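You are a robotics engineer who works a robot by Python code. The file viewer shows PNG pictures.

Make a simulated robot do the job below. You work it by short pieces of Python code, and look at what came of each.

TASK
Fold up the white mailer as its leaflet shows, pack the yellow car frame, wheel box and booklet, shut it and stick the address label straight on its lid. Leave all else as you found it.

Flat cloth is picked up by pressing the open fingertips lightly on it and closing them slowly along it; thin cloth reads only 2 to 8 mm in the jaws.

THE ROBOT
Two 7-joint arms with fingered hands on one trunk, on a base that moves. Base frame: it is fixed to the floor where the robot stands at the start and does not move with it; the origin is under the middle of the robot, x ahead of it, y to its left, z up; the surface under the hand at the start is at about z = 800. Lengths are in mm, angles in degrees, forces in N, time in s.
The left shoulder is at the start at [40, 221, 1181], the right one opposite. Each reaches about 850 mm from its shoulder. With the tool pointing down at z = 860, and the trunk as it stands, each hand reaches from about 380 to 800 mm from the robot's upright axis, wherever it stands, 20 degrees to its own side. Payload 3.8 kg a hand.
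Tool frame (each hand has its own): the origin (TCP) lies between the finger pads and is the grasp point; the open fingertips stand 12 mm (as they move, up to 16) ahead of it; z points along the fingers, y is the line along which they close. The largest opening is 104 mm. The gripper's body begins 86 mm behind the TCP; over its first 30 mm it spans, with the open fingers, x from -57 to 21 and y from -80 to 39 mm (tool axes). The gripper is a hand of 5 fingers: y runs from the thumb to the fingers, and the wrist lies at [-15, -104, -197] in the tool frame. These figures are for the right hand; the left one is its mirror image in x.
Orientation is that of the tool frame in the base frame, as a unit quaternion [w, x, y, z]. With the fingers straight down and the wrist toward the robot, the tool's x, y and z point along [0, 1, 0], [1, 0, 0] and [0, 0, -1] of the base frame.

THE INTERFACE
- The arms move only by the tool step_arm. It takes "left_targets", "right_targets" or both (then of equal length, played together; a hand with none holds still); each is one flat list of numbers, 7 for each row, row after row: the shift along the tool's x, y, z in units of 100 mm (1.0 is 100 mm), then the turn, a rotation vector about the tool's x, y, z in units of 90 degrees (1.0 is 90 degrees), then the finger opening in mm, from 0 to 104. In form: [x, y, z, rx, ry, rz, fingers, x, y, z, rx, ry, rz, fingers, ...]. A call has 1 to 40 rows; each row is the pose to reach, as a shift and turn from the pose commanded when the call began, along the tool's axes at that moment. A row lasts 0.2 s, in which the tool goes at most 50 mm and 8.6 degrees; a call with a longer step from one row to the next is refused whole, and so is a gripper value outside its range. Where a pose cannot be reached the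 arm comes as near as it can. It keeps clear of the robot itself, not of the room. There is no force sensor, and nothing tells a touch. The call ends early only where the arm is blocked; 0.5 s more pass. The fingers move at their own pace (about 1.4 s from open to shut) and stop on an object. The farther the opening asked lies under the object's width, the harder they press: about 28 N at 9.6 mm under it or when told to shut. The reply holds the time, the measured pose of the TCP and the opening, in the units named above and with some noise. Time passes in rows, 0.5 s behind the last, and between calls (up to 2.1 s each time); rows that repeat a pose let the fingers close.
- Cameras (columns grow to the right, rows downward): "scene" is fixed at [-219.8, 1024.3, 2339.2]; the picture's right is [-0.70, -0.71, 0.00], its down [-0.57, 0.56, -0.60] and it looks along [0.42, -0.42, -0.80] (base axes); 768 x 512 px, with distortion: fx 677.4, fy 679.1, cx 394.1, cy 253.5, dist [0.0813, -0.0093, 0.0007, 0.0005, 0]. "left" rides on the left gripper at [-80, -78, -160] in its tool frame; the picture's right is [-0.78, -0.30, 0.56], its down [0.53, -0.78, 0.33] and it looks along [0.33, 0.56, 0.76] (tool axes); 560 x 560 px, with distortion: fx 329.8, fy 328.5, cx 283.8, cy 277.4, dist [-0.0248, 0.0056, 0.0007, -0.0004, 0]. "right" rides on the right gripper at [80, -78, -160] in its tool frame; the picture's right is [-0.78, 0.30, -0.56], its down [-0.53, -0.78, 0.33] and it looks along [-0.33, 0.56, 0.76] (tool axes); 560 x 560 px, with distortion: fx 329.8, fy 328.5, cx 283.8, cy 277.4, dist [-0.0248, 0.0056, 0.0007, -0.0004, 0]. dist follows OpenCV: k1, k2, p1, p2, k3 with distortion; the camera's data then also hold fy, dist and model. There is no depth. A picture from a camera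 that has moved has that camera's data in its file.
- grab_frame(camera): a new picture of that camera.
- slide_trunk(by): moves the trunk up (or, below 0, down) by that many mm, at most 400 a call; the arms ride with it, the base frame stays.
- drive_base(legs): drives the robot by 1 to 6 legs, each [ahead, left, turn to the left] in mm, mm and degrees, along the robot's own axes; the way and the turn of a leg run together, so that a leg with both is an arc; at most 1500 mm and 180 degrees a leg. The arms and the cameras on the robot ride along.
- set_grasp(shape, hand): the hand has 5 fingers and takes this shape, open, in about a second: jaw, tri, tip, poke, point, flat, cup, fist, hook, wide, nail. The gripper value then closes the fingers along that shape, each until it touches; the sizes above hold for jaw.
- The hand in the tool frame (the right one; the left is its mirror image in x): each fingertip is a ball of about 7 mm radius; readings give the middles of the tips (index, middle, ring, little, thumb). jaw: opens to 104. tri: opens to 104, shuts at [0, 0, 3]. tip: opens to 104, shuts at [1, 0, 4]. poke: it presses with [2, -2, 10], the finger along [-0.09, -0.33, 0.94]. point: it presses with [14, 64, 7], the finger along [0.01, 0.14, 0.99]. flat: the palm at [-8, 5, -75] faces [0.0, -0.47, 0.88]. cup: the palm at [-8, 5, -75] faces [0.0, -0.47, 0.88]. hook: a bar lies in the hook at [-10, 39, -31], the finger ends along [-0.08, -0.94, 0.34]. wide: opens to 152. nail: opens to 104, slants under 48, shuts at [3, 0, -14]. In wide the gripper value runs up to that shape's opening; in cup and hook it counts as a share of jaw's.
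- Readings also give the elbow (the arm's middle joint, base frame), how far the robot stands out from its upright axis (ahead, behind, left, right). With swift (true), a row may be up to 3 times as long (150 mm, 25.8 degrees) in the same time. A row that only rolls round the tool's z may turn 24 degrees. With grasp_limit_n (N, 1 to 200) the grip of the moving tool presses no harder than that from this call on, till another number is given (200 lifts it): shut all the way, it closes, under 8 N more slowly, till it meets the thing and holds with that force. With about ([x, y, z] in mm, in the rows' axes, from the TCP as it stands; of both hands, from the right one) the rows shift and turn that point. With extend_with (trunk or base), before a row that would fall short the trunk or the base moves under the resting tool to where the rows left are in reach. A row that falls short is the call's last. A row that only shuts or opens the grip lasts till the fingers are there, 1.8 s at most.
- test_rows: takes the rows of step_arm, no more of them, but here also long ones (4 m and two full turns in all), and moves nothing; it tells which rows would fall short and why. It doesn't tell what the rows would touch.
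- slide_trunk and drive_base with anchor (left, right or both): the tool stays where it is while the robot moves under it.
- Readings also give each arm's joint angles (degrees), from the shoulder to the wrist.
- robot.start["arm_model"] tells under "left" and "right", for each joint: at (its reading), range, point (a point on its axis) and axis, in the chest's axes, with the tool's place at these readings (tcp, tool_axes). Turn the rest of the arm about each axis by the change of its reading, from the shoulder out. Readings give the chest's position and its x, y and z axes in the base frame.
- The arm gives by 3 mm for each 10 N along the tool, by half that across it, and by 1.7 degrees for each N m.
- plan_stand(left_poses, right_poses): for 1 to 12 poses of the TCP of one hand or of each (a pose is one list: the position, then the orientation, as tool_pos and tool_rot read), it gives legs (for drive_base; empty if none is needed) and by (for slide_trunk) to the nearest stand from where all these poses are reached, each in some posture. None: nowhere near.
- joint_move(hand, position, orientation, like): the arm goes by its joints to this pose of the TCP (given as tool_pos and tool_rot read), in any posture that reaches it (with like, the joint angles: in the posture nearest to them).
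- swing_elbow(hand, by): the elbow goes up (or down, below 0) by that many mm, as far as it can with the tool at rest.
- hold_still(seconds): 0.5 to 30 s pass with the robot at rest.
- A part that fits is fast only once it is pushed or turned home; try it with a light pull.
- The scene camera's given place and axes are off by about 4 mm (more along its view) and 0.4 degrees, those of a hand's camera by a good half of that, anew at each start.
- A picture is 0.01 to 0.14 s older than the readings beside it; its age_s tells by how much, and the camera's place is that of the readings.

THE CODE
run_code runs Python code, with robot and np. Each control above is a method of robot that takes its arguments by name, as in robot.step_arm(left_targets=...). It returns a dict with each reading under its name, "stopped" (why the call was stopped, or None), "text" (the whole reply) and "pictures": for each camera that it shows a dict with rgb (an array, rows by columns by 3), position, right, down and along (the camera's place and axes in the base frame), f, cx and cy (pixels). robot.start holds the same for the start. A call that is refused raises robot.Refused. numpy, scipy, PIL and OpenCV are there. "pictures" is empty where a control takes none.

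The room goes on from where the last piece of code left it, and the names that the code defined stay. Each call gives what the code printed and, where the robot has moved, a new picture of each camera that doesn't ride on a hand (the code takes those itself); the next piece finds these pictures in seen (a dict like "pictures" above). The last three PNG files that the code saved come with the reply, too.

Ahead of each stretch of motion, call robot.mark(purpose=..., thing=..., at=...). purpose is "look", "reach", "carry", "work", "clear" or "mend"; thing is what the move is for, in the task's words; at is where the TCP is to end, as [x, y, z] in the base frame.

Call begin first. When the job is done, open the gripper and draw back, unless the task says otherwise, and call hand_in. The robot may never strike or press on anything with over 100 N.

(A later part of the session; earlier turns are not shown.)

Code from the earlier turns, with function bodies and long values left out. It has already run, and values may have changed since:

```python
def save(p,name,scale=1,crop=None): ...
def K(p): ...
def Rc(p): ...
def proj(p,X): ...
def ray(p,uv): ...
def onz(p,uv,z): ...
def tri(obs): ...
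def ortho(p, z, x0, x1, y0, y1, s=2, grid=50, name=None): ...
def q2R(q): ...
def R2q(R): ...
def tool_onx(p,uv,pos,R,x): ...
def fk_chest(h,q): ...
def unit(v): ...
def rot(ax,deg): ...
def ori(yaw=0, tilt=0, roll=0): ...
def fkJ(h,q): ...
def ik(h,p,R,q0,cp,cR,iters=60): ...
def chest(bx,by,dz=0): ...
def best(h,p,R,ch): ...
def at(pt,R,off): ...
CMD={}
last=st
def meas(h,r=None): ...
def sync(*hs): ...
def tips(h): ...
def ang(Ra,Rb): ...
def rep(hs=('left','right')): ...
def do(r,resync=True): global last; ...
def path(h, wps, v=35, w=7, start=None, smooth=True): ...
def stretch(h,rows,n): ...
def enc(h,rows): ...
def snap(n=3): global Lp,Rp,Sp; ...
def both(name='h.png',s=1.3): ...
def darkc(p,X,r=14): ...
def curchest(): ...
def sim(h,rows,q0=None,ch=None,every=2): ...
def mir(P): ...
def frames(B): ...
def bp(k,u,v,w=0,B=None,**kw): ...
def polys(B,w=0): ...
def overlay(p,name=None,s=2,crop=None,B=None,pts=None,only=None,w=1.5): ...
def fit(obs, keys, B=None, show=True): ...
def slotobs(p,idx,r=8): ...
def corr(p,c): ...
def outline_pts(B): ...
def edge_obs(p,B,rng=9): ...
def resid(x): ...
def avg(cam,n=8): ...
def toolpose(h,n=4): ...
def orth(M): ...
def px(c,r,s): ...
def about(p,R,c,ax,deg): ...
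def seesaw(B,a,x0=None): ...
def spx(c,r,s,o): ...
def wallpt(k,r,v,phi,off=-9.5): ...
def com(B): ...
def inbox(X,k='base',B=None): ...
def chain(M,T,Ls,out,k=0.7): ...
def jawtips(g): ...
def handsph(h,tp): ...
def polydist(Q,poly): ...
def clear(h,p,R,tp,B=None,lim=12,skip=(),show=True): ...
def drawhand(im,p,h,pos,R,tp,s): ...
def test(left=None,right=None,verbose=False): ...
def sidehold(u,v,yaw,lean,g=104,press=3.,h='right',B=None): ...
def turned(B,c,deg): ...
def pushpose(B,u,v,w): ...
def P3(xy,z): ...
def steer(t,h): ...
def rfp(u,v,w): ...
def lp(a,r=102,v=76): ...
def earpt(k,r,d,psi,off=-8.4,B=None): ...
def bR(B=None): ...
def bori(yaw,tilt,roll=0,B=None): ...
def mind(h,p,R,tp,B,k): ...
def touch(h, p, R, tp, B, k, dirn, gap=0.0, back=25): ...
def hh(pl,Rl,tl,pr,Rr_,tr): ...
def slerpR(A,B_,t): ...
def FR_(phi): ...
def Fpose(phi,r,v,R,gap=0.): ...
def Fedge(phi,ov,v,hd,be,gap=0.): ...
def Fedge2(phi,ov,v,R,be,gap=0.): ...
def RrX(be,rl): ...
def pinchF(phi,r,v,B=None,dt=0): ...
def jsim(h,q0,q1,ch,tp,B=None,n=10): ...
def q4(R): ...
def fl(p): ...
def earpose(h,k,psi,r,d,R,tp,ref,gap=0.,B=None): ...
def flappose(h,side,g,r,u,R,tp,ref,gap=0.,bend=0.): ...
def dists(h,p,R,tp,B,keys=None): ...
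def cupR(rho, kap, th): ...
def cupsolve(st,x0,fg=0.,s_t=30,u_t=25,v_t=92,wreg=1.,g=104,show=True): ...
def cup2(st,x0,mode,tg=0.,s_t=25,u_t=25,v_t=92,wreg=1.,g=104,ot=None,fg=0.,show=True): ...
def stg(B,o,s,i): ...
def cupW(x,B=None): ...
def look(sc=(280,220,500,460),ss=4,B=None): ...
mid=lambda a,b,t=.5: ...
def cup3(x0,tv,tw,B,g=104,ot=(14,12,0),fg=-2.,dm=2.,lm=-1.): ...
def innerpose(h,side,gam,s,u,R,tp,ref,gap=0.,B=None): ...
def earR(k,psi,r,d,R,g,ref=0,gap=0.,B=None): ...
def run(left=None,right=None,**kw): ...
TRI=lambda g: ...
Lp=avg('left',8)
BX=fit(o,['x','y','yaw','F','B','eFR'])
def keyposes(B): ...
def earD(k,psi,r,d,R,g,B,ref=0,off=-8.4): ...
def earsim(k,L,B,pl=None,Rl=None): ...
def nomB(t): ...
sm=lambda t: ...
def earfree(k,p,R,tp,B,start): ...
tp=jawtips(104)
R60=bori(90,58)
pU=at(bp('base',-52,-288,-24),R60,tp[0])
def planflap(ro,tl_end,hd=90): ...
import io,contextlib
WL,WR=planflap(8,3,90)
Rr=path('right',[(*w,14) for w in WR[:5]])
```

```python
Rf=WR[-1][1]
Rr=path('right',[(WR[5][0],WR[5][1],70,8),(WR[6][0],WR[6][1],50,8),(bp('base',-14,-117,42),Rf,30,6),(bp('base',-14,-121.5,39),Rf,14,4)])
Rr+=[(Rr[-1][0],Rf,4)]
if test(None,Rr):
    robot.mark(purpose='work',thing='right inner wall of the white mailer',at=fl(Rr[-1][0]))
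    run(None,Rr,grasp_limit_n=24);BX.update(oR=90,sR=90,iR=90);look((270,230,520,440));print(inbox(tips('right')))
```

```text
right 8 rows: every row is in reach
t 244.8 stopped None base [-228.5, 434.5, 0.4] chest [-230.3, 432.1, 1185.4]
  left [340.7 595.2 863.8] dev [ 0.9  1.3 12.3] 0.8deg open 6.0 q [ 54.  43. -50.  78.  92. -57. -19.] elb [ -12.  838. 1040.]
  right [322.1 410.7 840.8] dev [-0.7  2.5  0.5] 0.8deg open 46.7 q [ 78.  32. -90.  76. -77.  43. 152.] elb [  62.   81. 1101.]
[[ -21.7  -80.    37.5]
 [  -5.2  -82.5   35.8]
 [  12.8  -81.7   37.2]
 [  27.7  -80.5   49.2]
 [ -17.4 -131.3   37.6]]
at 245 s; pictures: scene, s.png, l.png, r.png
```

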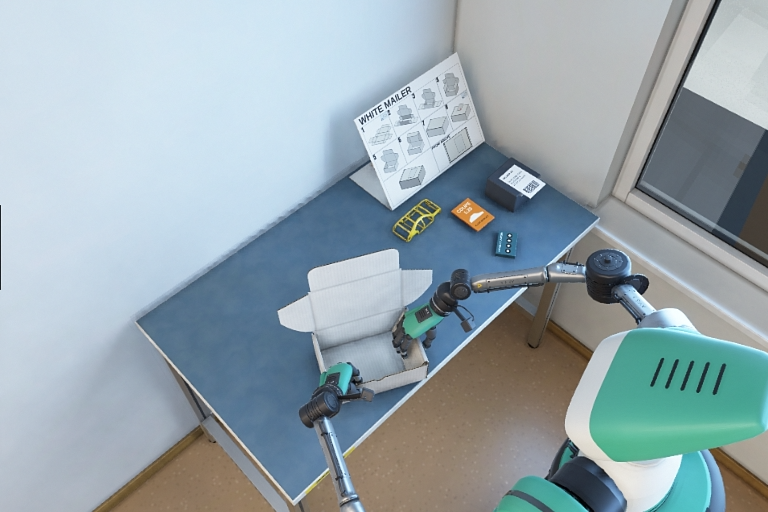

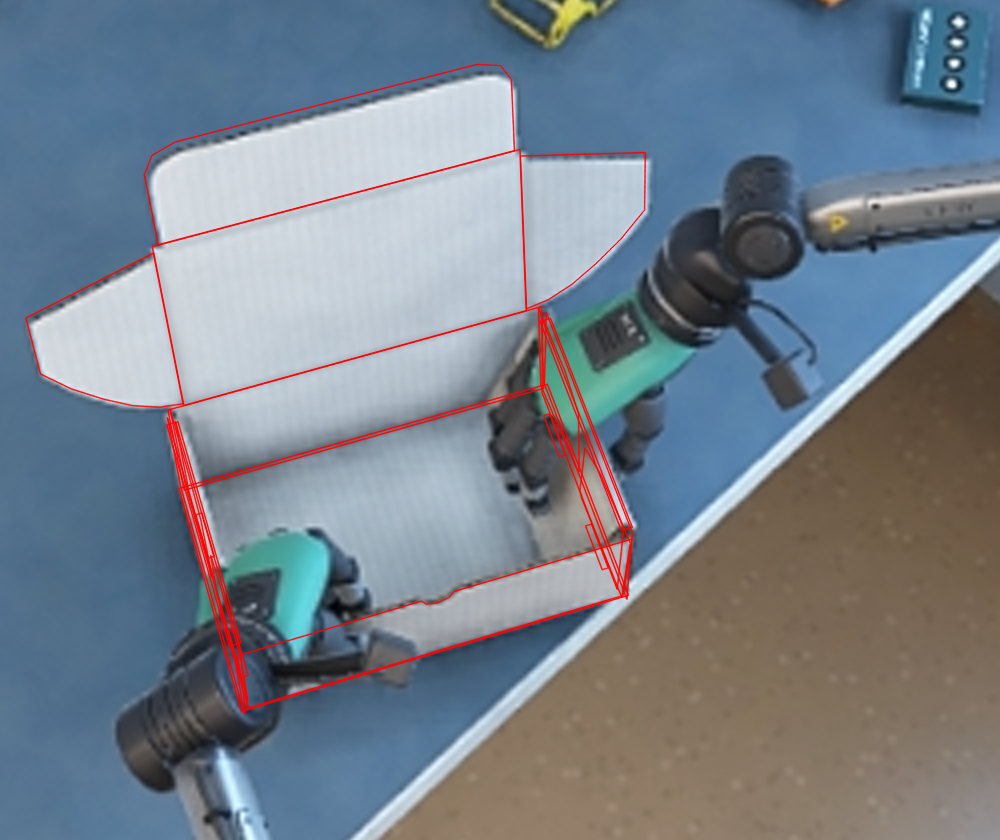

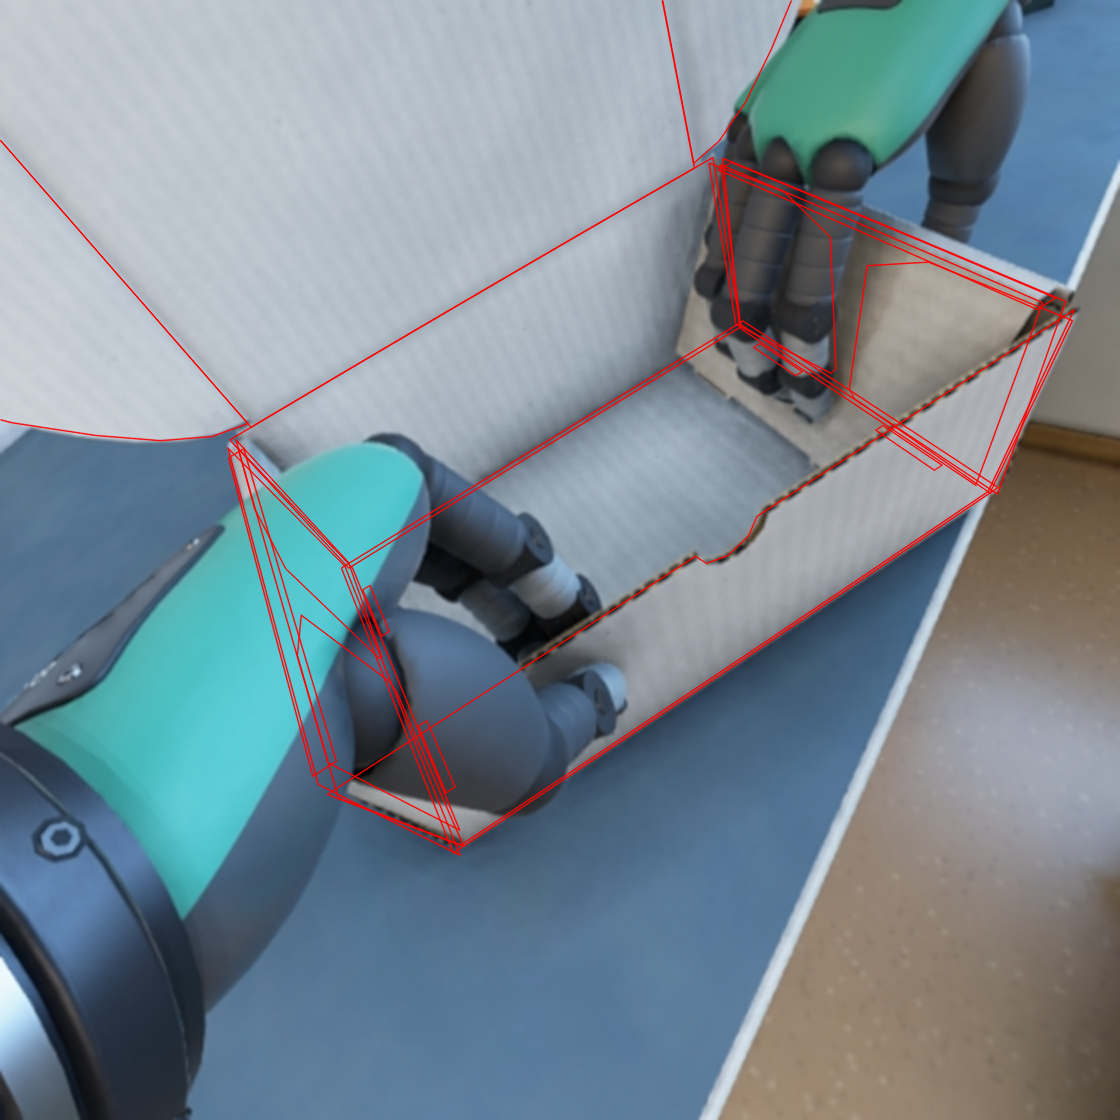

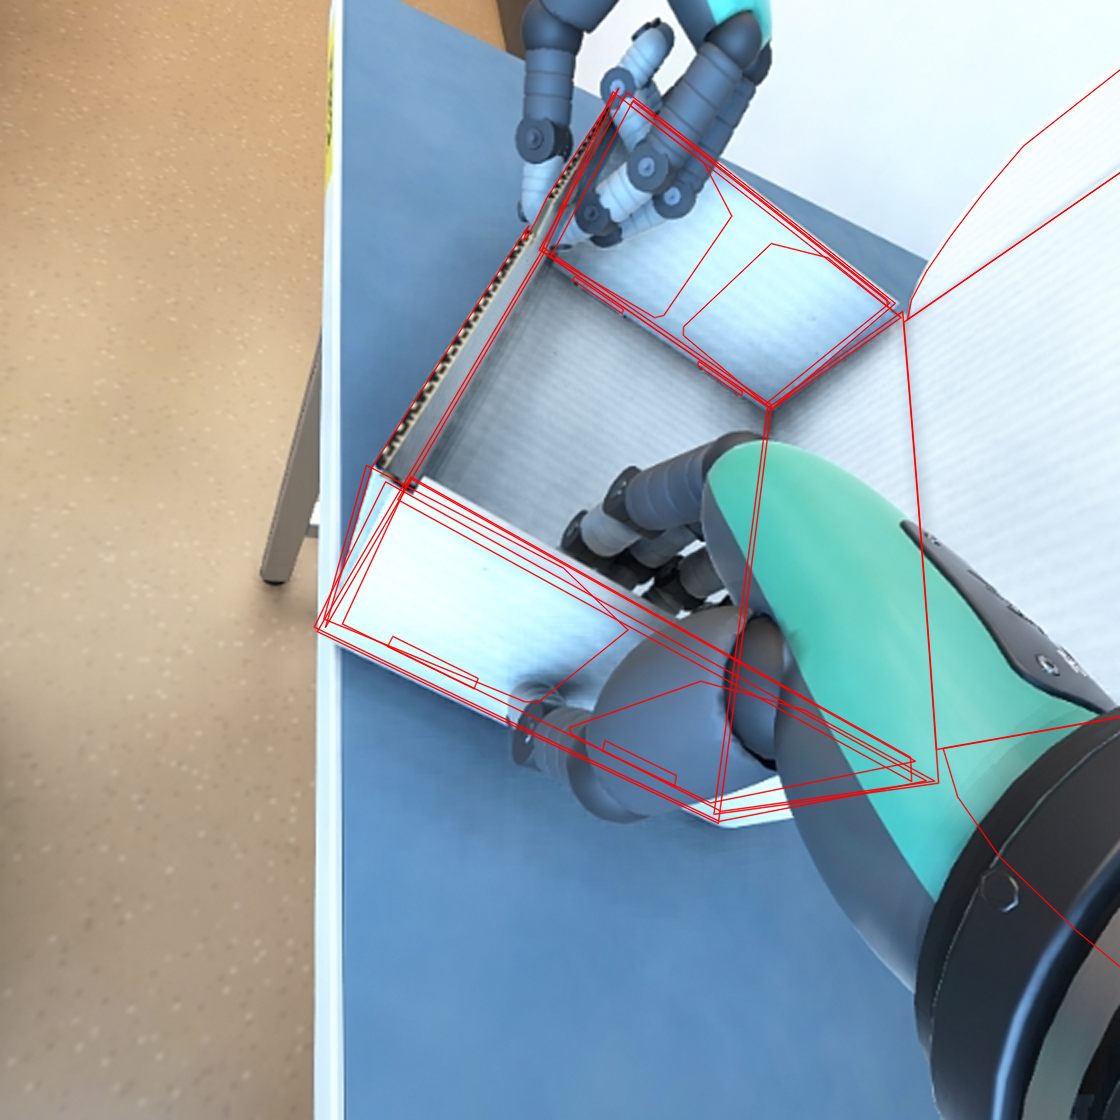

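```python
print(last['text'])
p,R=CMD['right']
run(None,[(p,R,0)]*3,grasp_limit_n=200);print(inbox(tips('right')))
```

```text
time: 244.8
left_tool_pos: [340.7, 595.2, 863.8]
left_tool_rot: [0.112, 0.89, 0.42, -0.141]
left_opening: 6.0
left_shape: tri
left_fingertips: [[-6.2, 7.8, 3.7], [10.4, 4.8, 0.6], [24.7, -3.7, -65.1], [36.6, -5.7, -71.2], [-1.6, -4.7, -0.1]]
left_joint angles: [53.7, 43.4, -49.9, 77.9, 92.0, -56.7, -19.2]
left_elbow: [-12.3, 837.7, 1039.5]
right_tool_pos: [322.1, 410.7, 840.8]
right_tool_rot: [-0.055, 0.233, 0.97, 0.043]
right_opening: 46.7
right_shape: jaw
right_fingertips: [[5.8, 39.3, 5.1], [-10.8, 36.9, 4.5], [-28.5, 38.0, 0.9], [-41.7, 40.0, -12.8], [1.4, -11.8, 1.4]]
right_joint angles: [78.4, 32.5, -89.6, 76.5, -77.3, 42.9, 151.9]
right_elbow: [61.7, 81.3, 1101.2]
right joints allow a turn about the tool's z of: [10.0, -50.0]
trunk travel left (down, up): [-256.0, 200.0]
robot x, y, heading: [-228.5, 434.5, 0.4]
stands out: [640.0, 392.0, 482.0, 421.0]
chest position: [-230.3, 432.1, 1185.4]
chest axes: [[0.9947, 0.0075, -0.1028], [-0.0074, 1.0, 0.0005], [0.1028, 0.0003, 0.9947]]
t 246.8 stopped None base [-228.5, 434.5, 0.4] chest [-230.2, 430.3, 1186.1]
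  left [341.7 596.3 863.8] dev [ 1.9  2.4 12.3] 0.9deg open 6.0 q [ 54.  43. -50.  78.  92. -57. -19.] elb [ -10.  837. 1042.]
  right [322.8 407.1 839.1] dev [ 0.  -1.1 -1.2] 0.6deg open 25.6 q [ 78.  33. -90.  76. -77.  43. 152.] elb [  62.   80. 1103.]
[[ -20.   -96.5   36.8]
 [  -2.8  -96.8   34.3]
 [  14.9  -95.1   36.5]
 [  30.1  -93.    47. ]
 [ -13.  -126.4   36.5]]
at 247 s; pictures: scene
```

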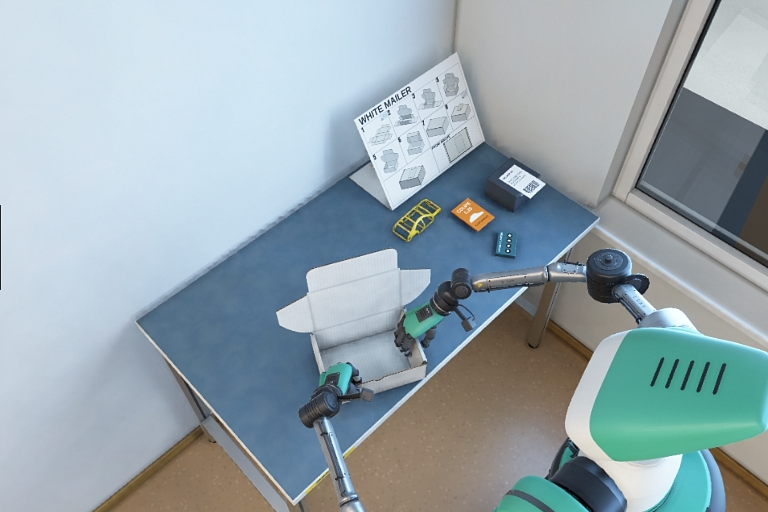

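```python
print(last['right_fingertips'])
look((270,230,520,440));save(Lp,'l2.png',5,(320,60,560,280))
```

```text
[[6.4, 25.9, 3.2], [-11.0, 25.6, 3.4], [-28.3, 27.5, -1.0], [-42.0, 30.3, -13.2], [-0.7, -4.0, 1.0]]
at 247 s; pictures: l.png, r.png, l2.png
```

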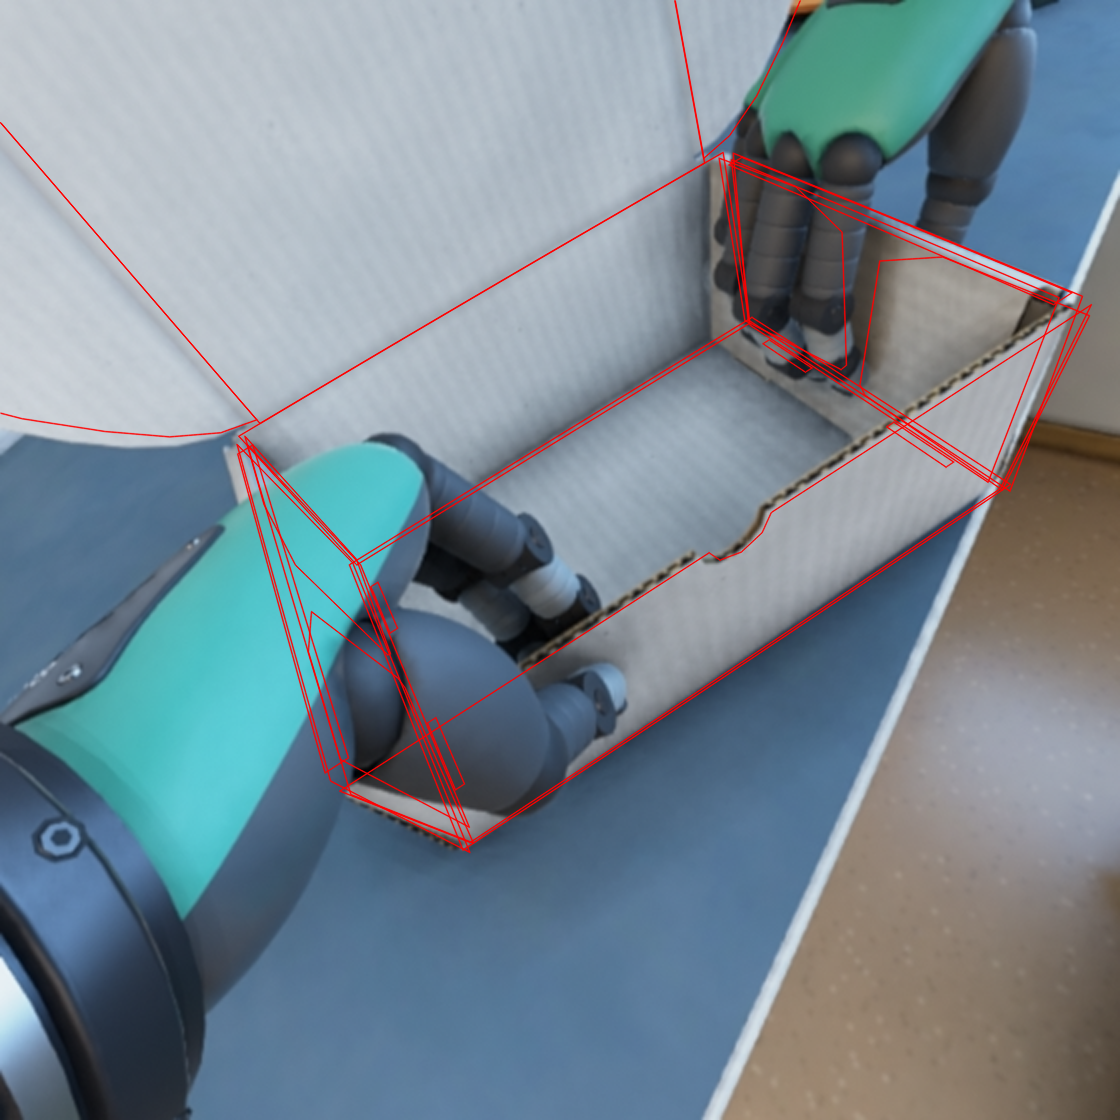

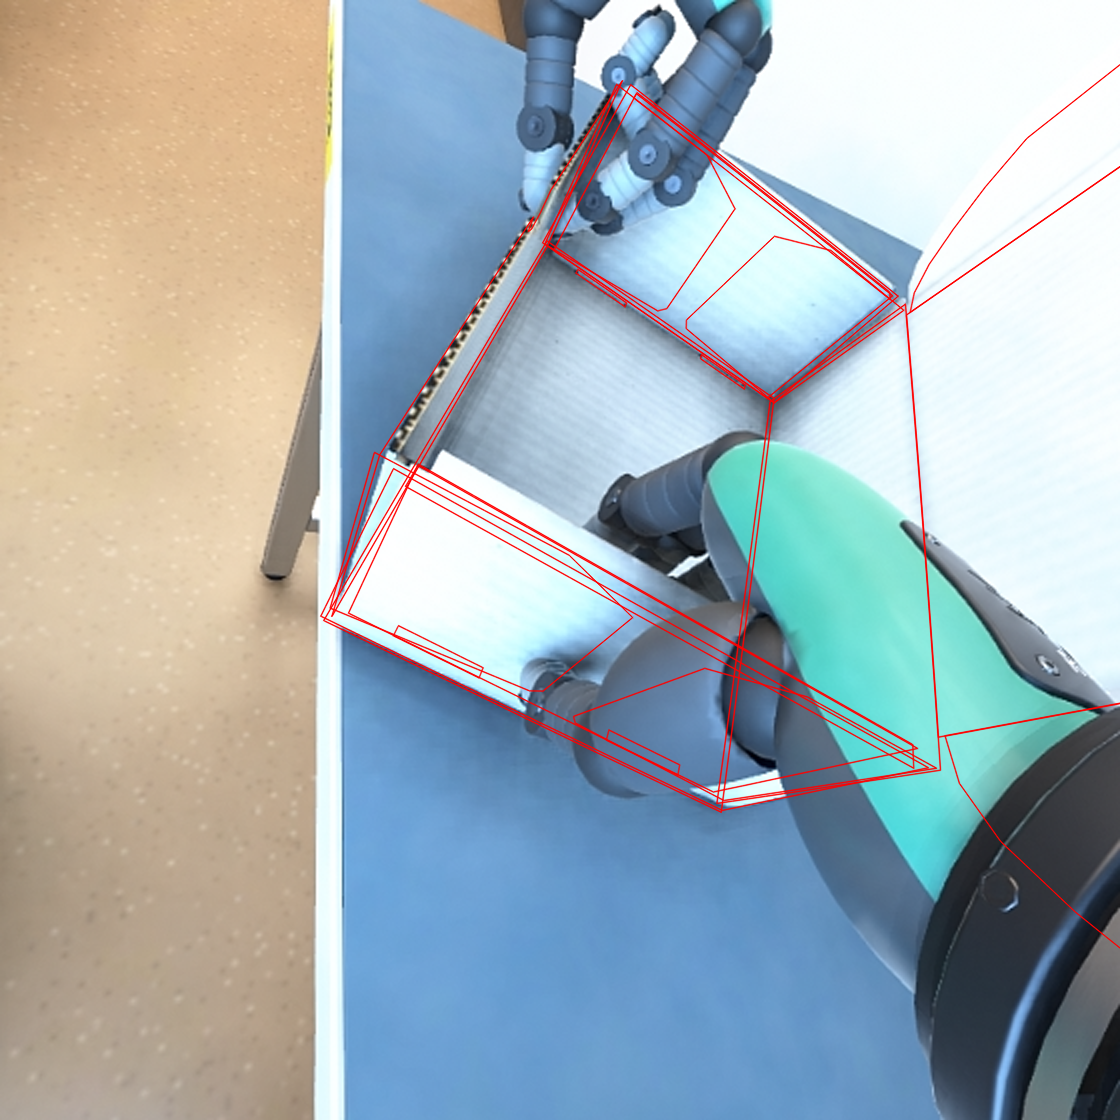

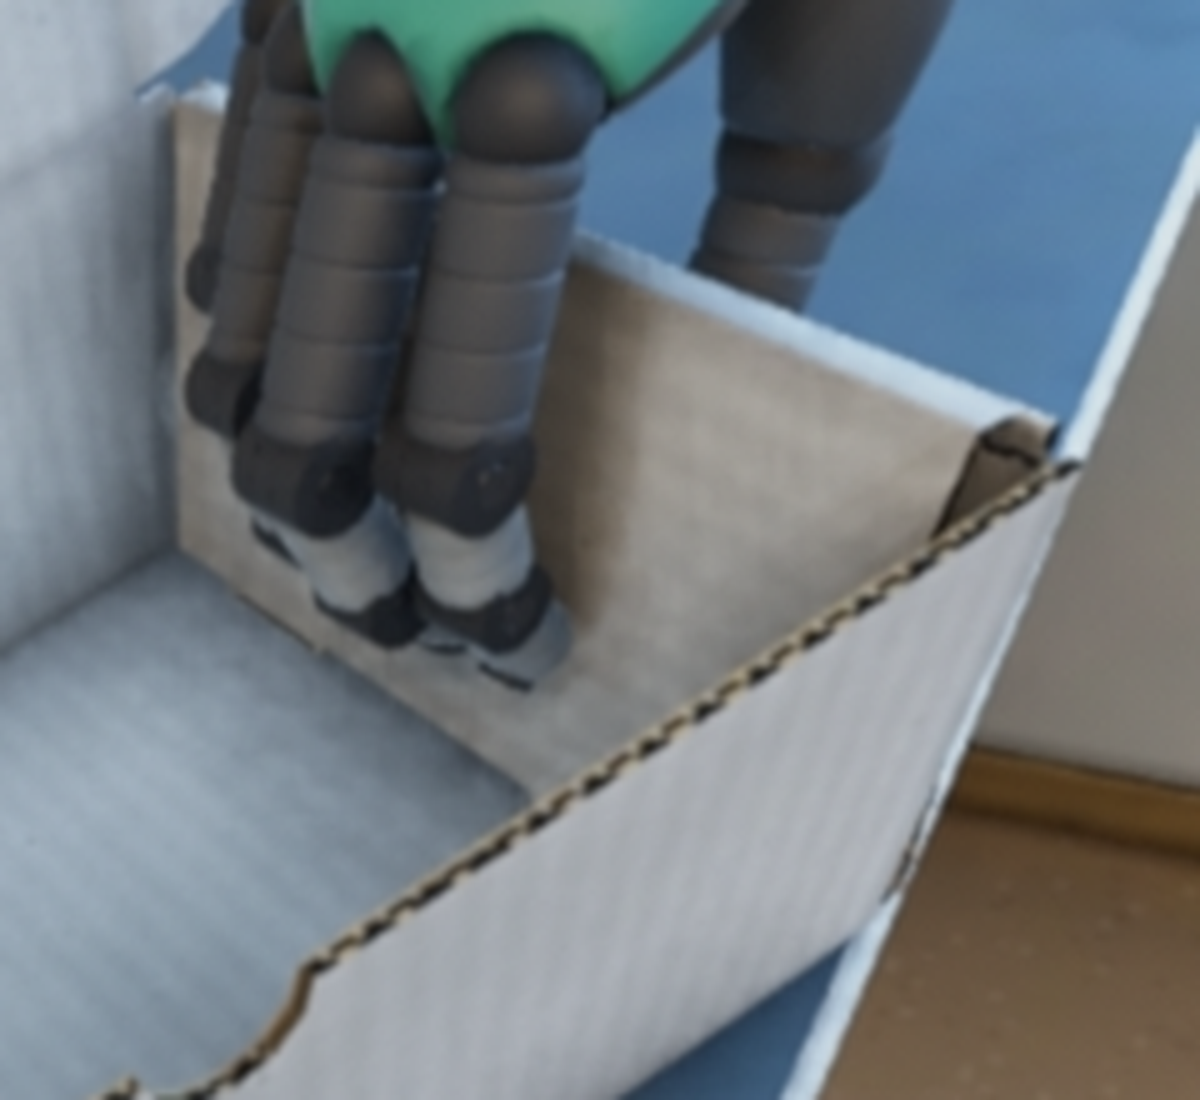

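```python
p,R=CMD['right']
run(None,[(p+bR()@[0,k*.5,k*.75],R,0) for k in (1,2,3,4)],grasp_limit_n=200);print(inbox(tips('right')),last['right_fingertips'])
```

```text
t 248.4 stopped None base [-228.5, 434.5, 0.4] chest [-229.7, 430.5, 1186.0]
  left [341.7 597.5 863.1] dev [ 1.9  3.6 11.6] 0.8deg open 6.0 q [ 54.  44. -50.  78.  92. -57. -19.] elb [ -12.  840. 1042.]
  right [322.8 407.2 840. ] dev [-0.9 -2.8 -3.3] 0.7deg open 21.0 q [ 79.  33. -90.  77. -78.  43. 152.] elb [  63.   80. 1103.]
[[ -18.9 -100.2   37.4]
 [  -2.7 -101.    36.4]
 [  13.6  -98.5   37.9]
 [  31.1  -95.2   46.4]
 [ -14.4 -123.3   38.4]] [[5.2, 22.1, 3.0], [-11.0, 21.4, 1.9], [-26.9, 24.1, -1.5], [-43.2, 28.0, -12.0], [0.8, -0.9, 0.4]]
at 248 s; pictures: scene
```

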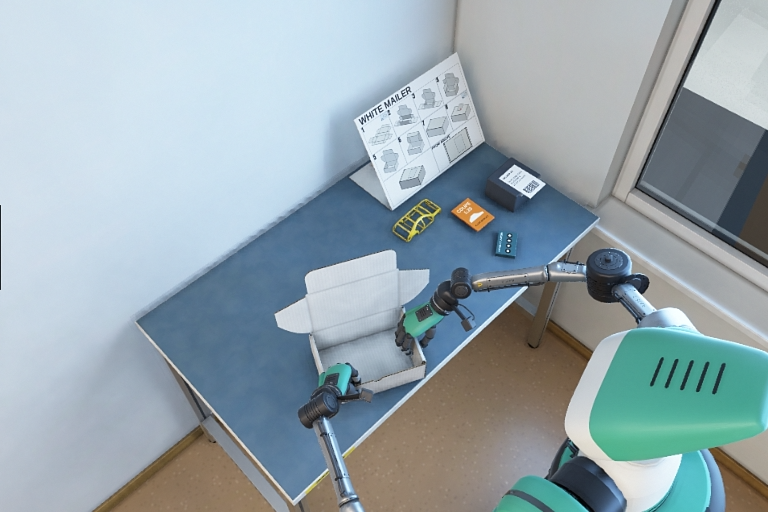

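```python
snap();save(Lp,'l2.png',5,(320,60,560,280));save(Rp,'r2.png',2);save(Sp,'s2.png',8,(370,290,460,400))
```

```text
at 249 s; pictures: l2.png, r2.png, s2.png
```

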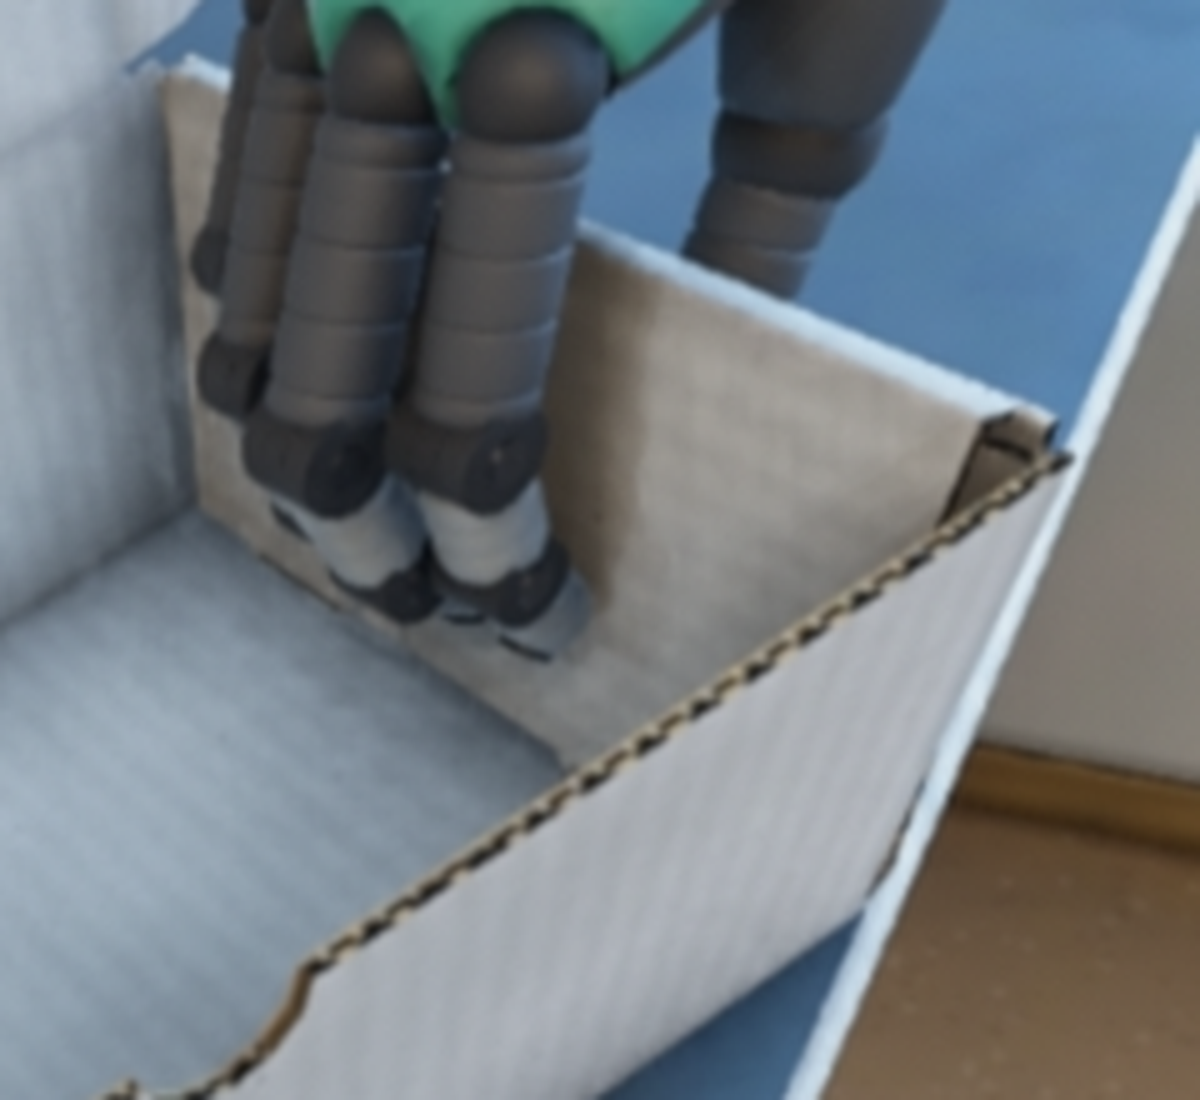

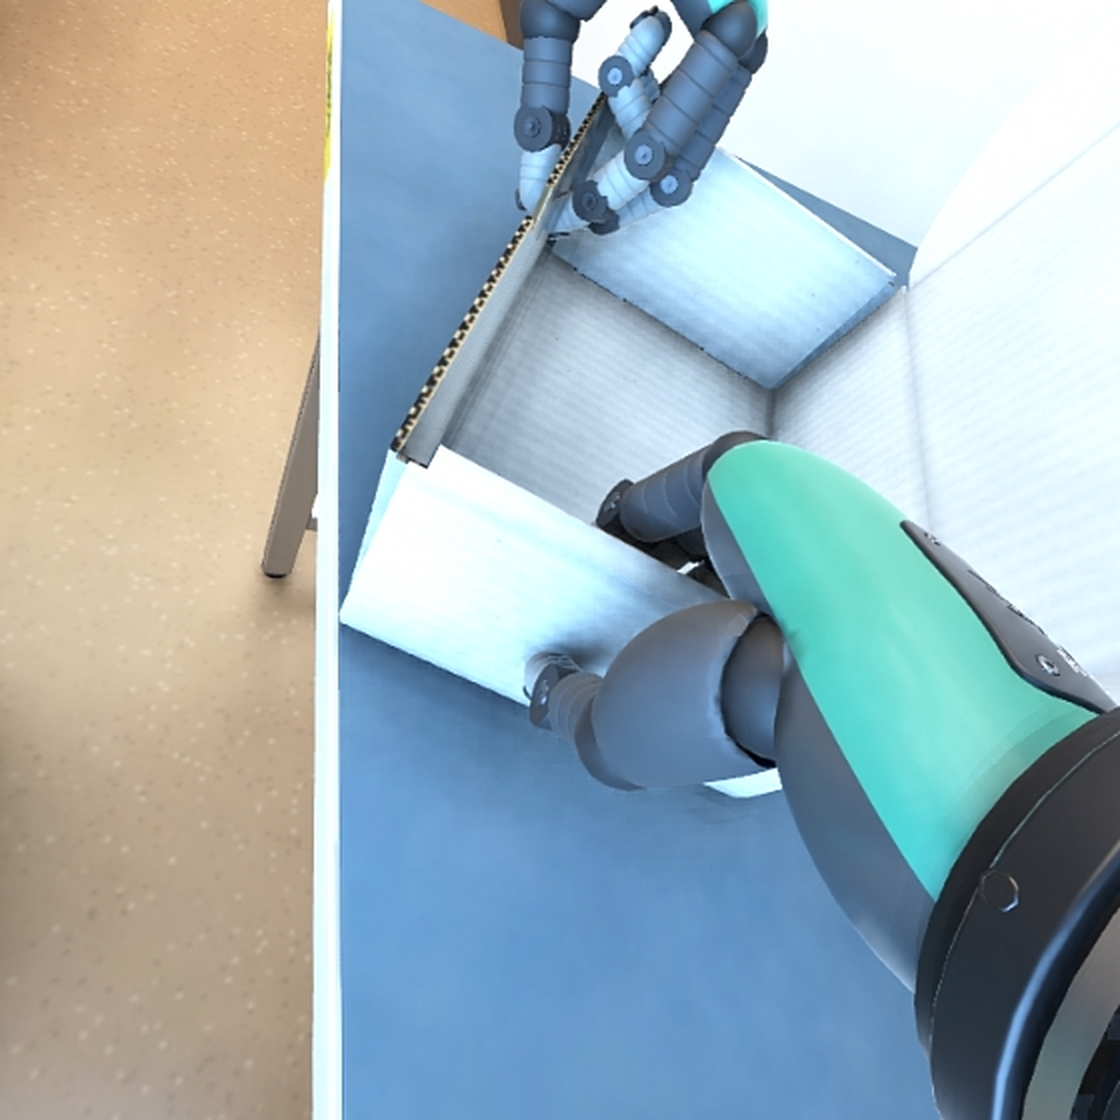

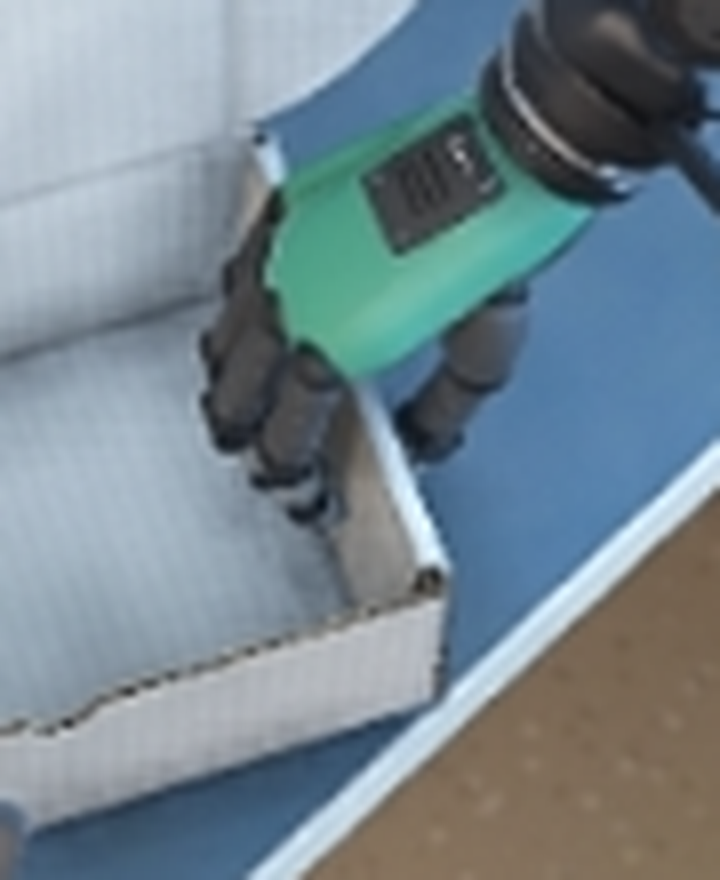

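```python
p,R=CMD['right']
run(None,[(p+bR()@[0,k*.4,-k*.3],R,0) for k in (1,2,3,4,5)]);print(inbox(tips('right')),last['right_fingertips'])
snap();save(Lp,'l2.png',5,(320,60,560,280))
```

```text
t 250.0 stopped None base [-228.5, 434.5, 0.4] chest [-229.7, 430.4, 1186.1]
  left [343.1 598.7 861.5] dev [ 3.3  4.8 10. ] 0.8deg open 6.0 q [ 54.  44. -50.  78.  92. -57. -19.] elb [  -8.  841. 1045.]
  right [325.1 406.4 839.4] dev [ 0.5 -5.4 -2.4] 0.7deg open 19.3 q [ 78.  32. -90.  76. -77.  44. 152.] elb [  67.   84. 1106.]
[[ -16.  -100.8   36.4]
 [   0.5 -101.2   35.9]
 [  17.5  -99.5   37.2]
 [  33.6  -94.9   45.8]
 [ -11.  -122.    37.4]] [[4.7, 21.1, 3.3], [-11.7, 20.9, 1.7], [-28.4, 22.9, -1.7], [-43.2, 28.0, -12.0], [-0.2, 0.1, 0.7]]
at 250 s; pictures: scene, l2.png
```

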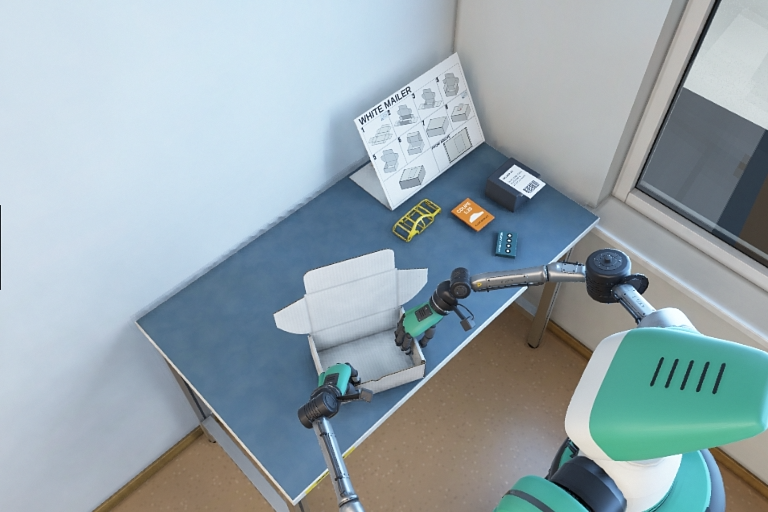

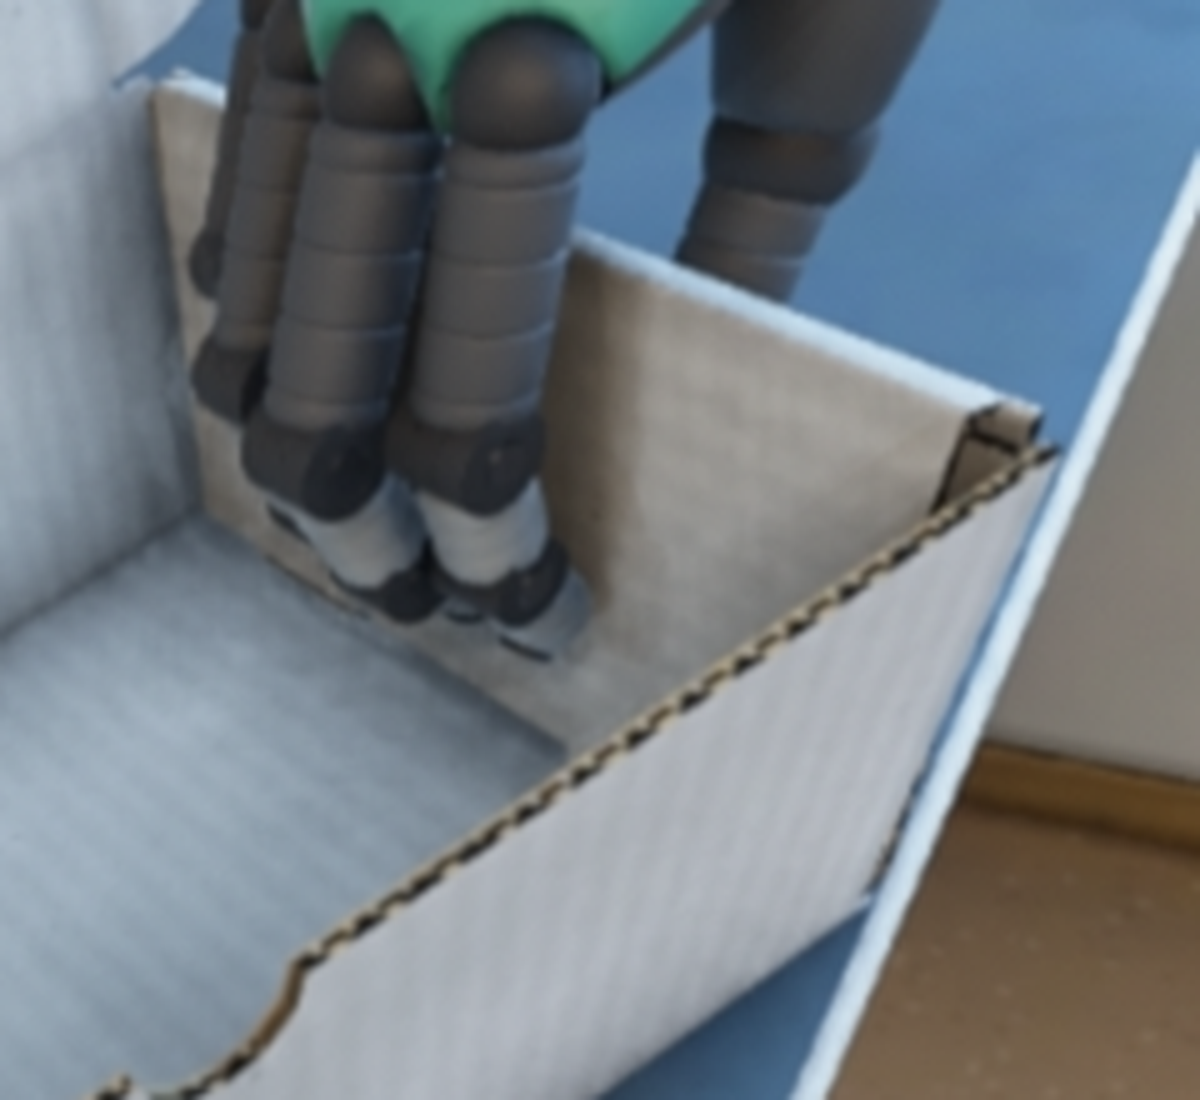

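```python
o=(320,60)
obs=[(Lp,'iR',(74,-305,-1.3),spx(203,515,5,o)),(Lp,'iR',(77,-219.5,-1.3),spx(155,97,5,o)),(Lp,'iR',(-77,-219.5,-1.3),spx(965,425,5,o)),(Lp,'F',(-167.5,-121.5),spx(1052,452,5,o)),(Lp,'F',(-167.5,-10),spx(300,968,5,o)),(Lp,'F',(-167.5,10),spx(125,1078,5,o)),(Lp,'base',(-81,-125.5,-1),spx(868,900,5,o)),(Lp,'oR',(-81,-212.5),spx(1038,415,5,o)),(Lp,'lid',(167.5,-111.5),spx(118,82,5,o))]
Bn=fit(obs,['x','y','yaw','F','B','oR','iR'])
print(inbox(bp('iR',0,-305,B=Bn),B=Bn))
overlay(Lp,'l.png',4,(300,40,560,300),Bn);overlay(Rp,'r.png',2,None,Bn);save(Rp,'r2.png',6,(260,100,460,220))
```

```text
{'x': 397.7, 'y': 513.2, 'yaw': -25.6, 'F': 84.6, 'B': 86.1, 'oR': 89.2, 'iR': 87.3} res [ 0.3  0.7  2.2  0.4 -2.1  0.4  2.5 -0.6 -3.3  0.5  1.3 -1.2  1.7 -0.7  0.  -1.8 -1.4  4.6]
[   0.  -113.5    2.7]
at 250 s; pictures: l.png, r.png, r2.png
```

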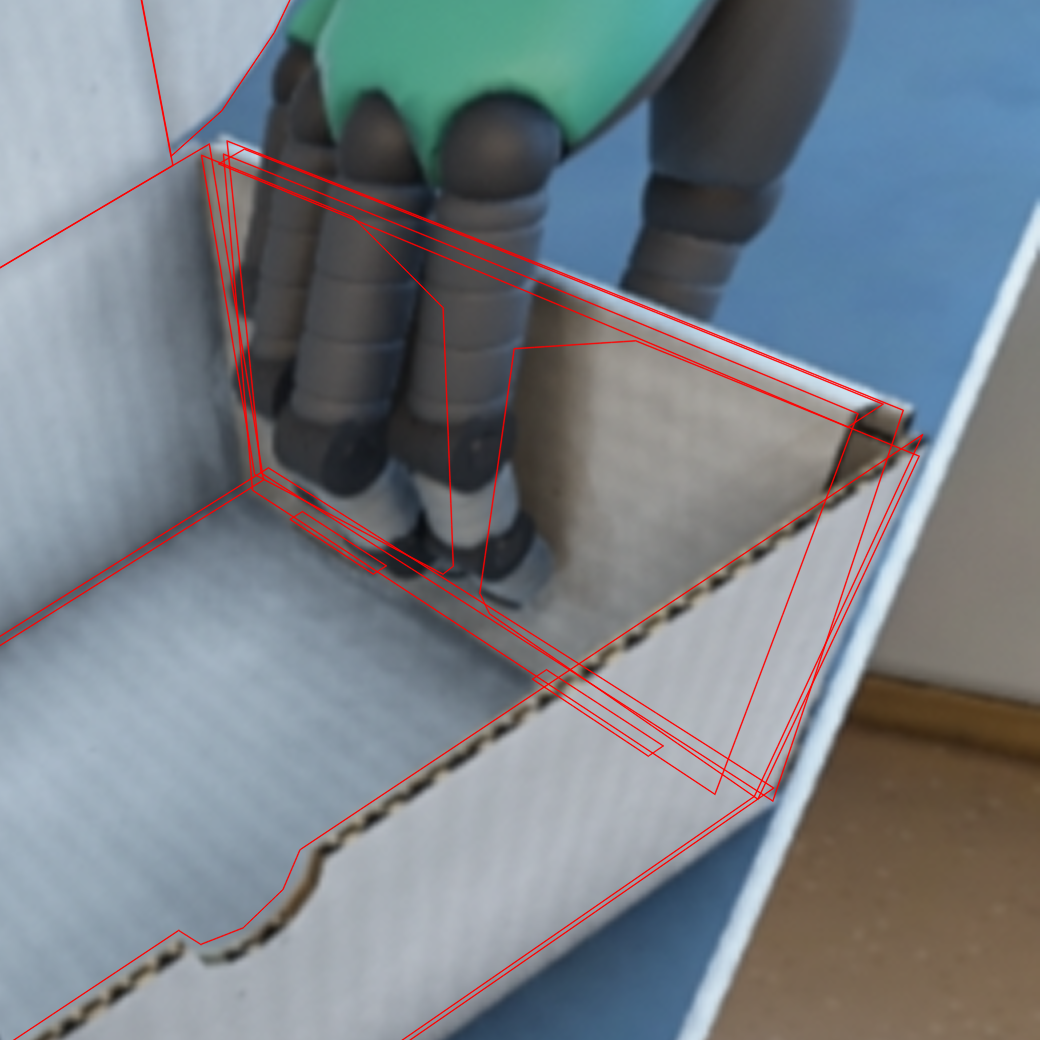

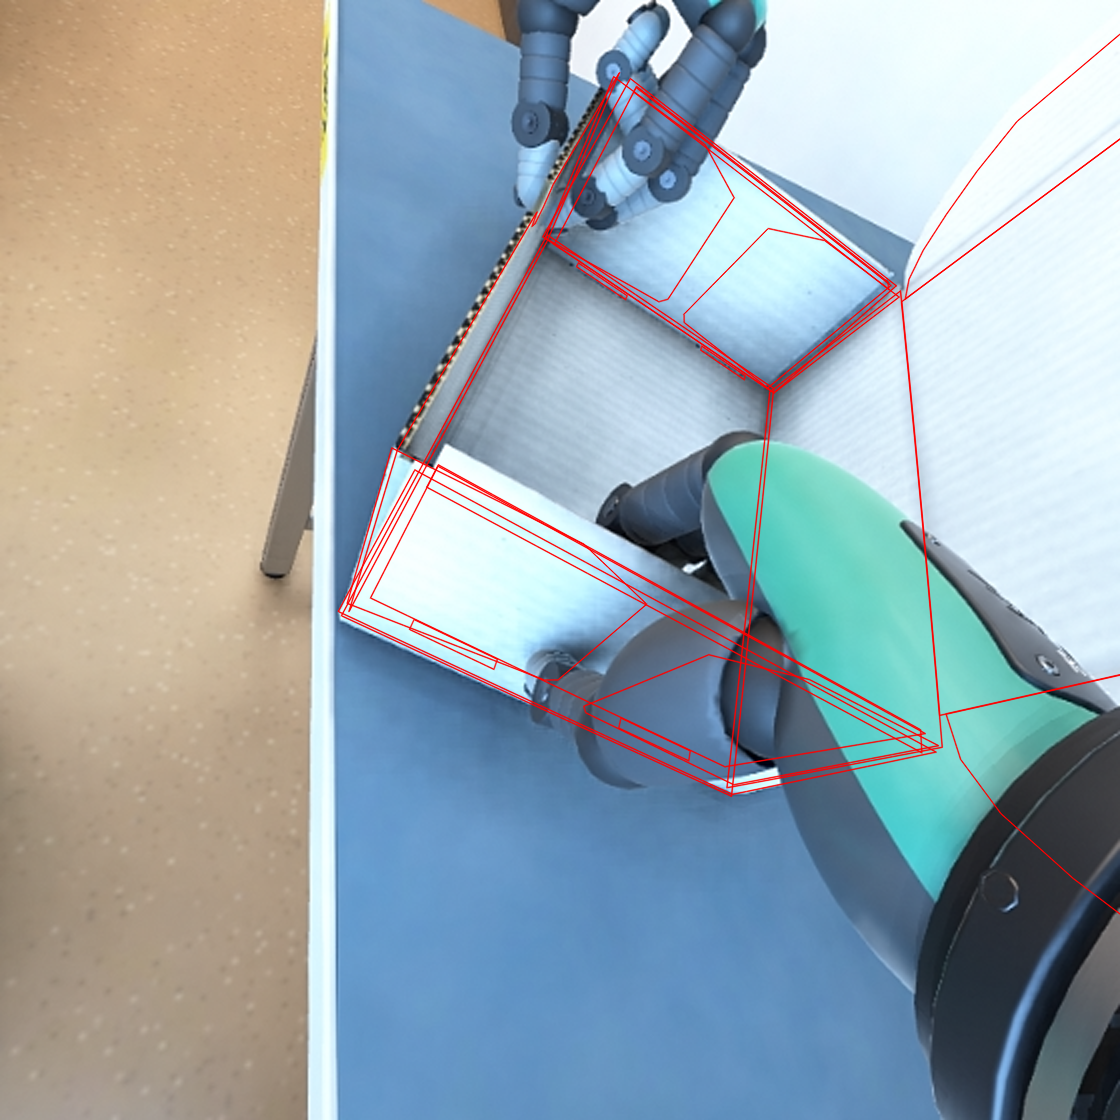

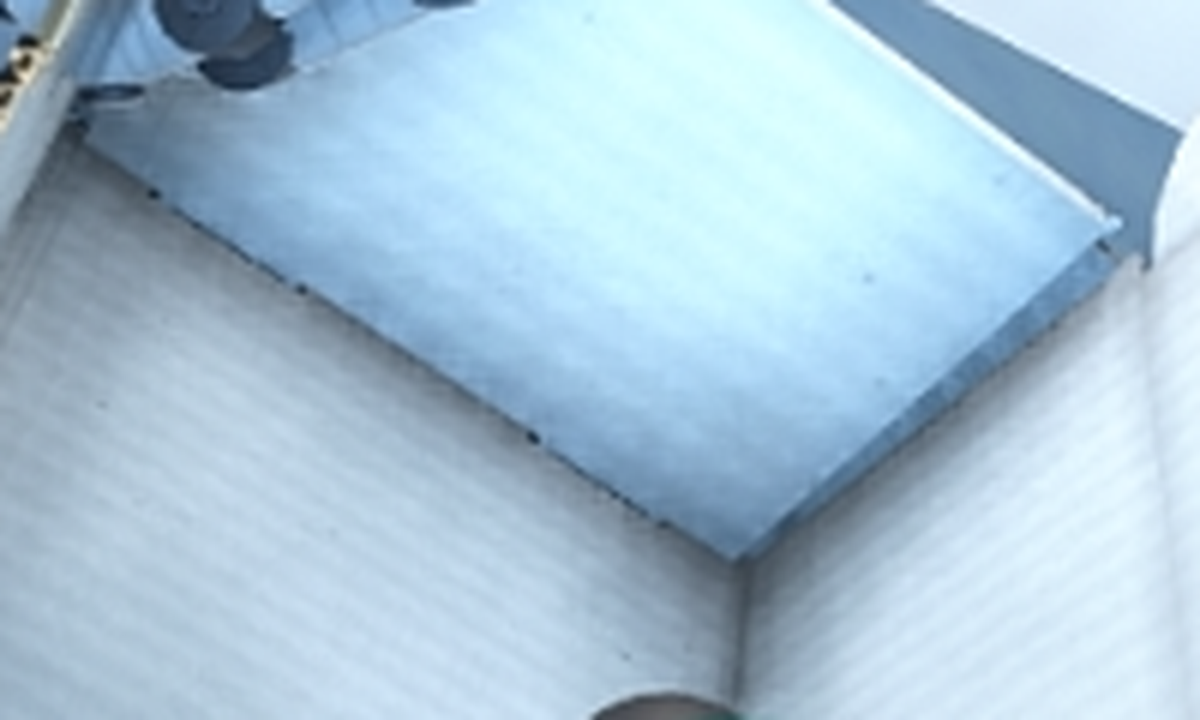

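```python
BX.update(Bn);p,R=CMD['right']
run(None,[(p+bR()@[0,-k*2.0,-k*1.0],R,0) for k in (1,2,3,4,5,6)]);print(inbox(tips('right')),last['right_fingertips'])
snap();save(Lp,'l2.png',5,(320,60,560,280))
```

```text
t 251.7 stopped None base [-228.5, 434.6, 0.5] chest [-229.2, 431.8, 1186.1]
  left [342.9 598.5 861.4] dev [3.1 4.6 9.9] 0.9deg open 6.0 q [ 54.  44. -50.  78.  92. -57. -19.] elb [  -8.  841. 1045.]
  right [321.4 403.  837.7] dev [2.  2.  1.9] 0.7deg open 15.8 q [ 78.  34. -89.  77. -77.  43. 151.] elb [  60.   77. 1102.]
[[ -26.3 -109.5   35.7]
 [ -10.5 -110.5   32.5]
 [   6.  -109.4   34.3]
 [  23.  -108.3   44.8]
 [ -21.4 -128.8   36.8]] [[5.3, 22.7, 2.7], [-10.8, 21.9, 3.8], [-26.9, 23.4, 0.0], [-42.4, 25.4, -12.5], [0.3, 3.6, -0.2]]
at 252 s; pictures: scene, l2.png
```

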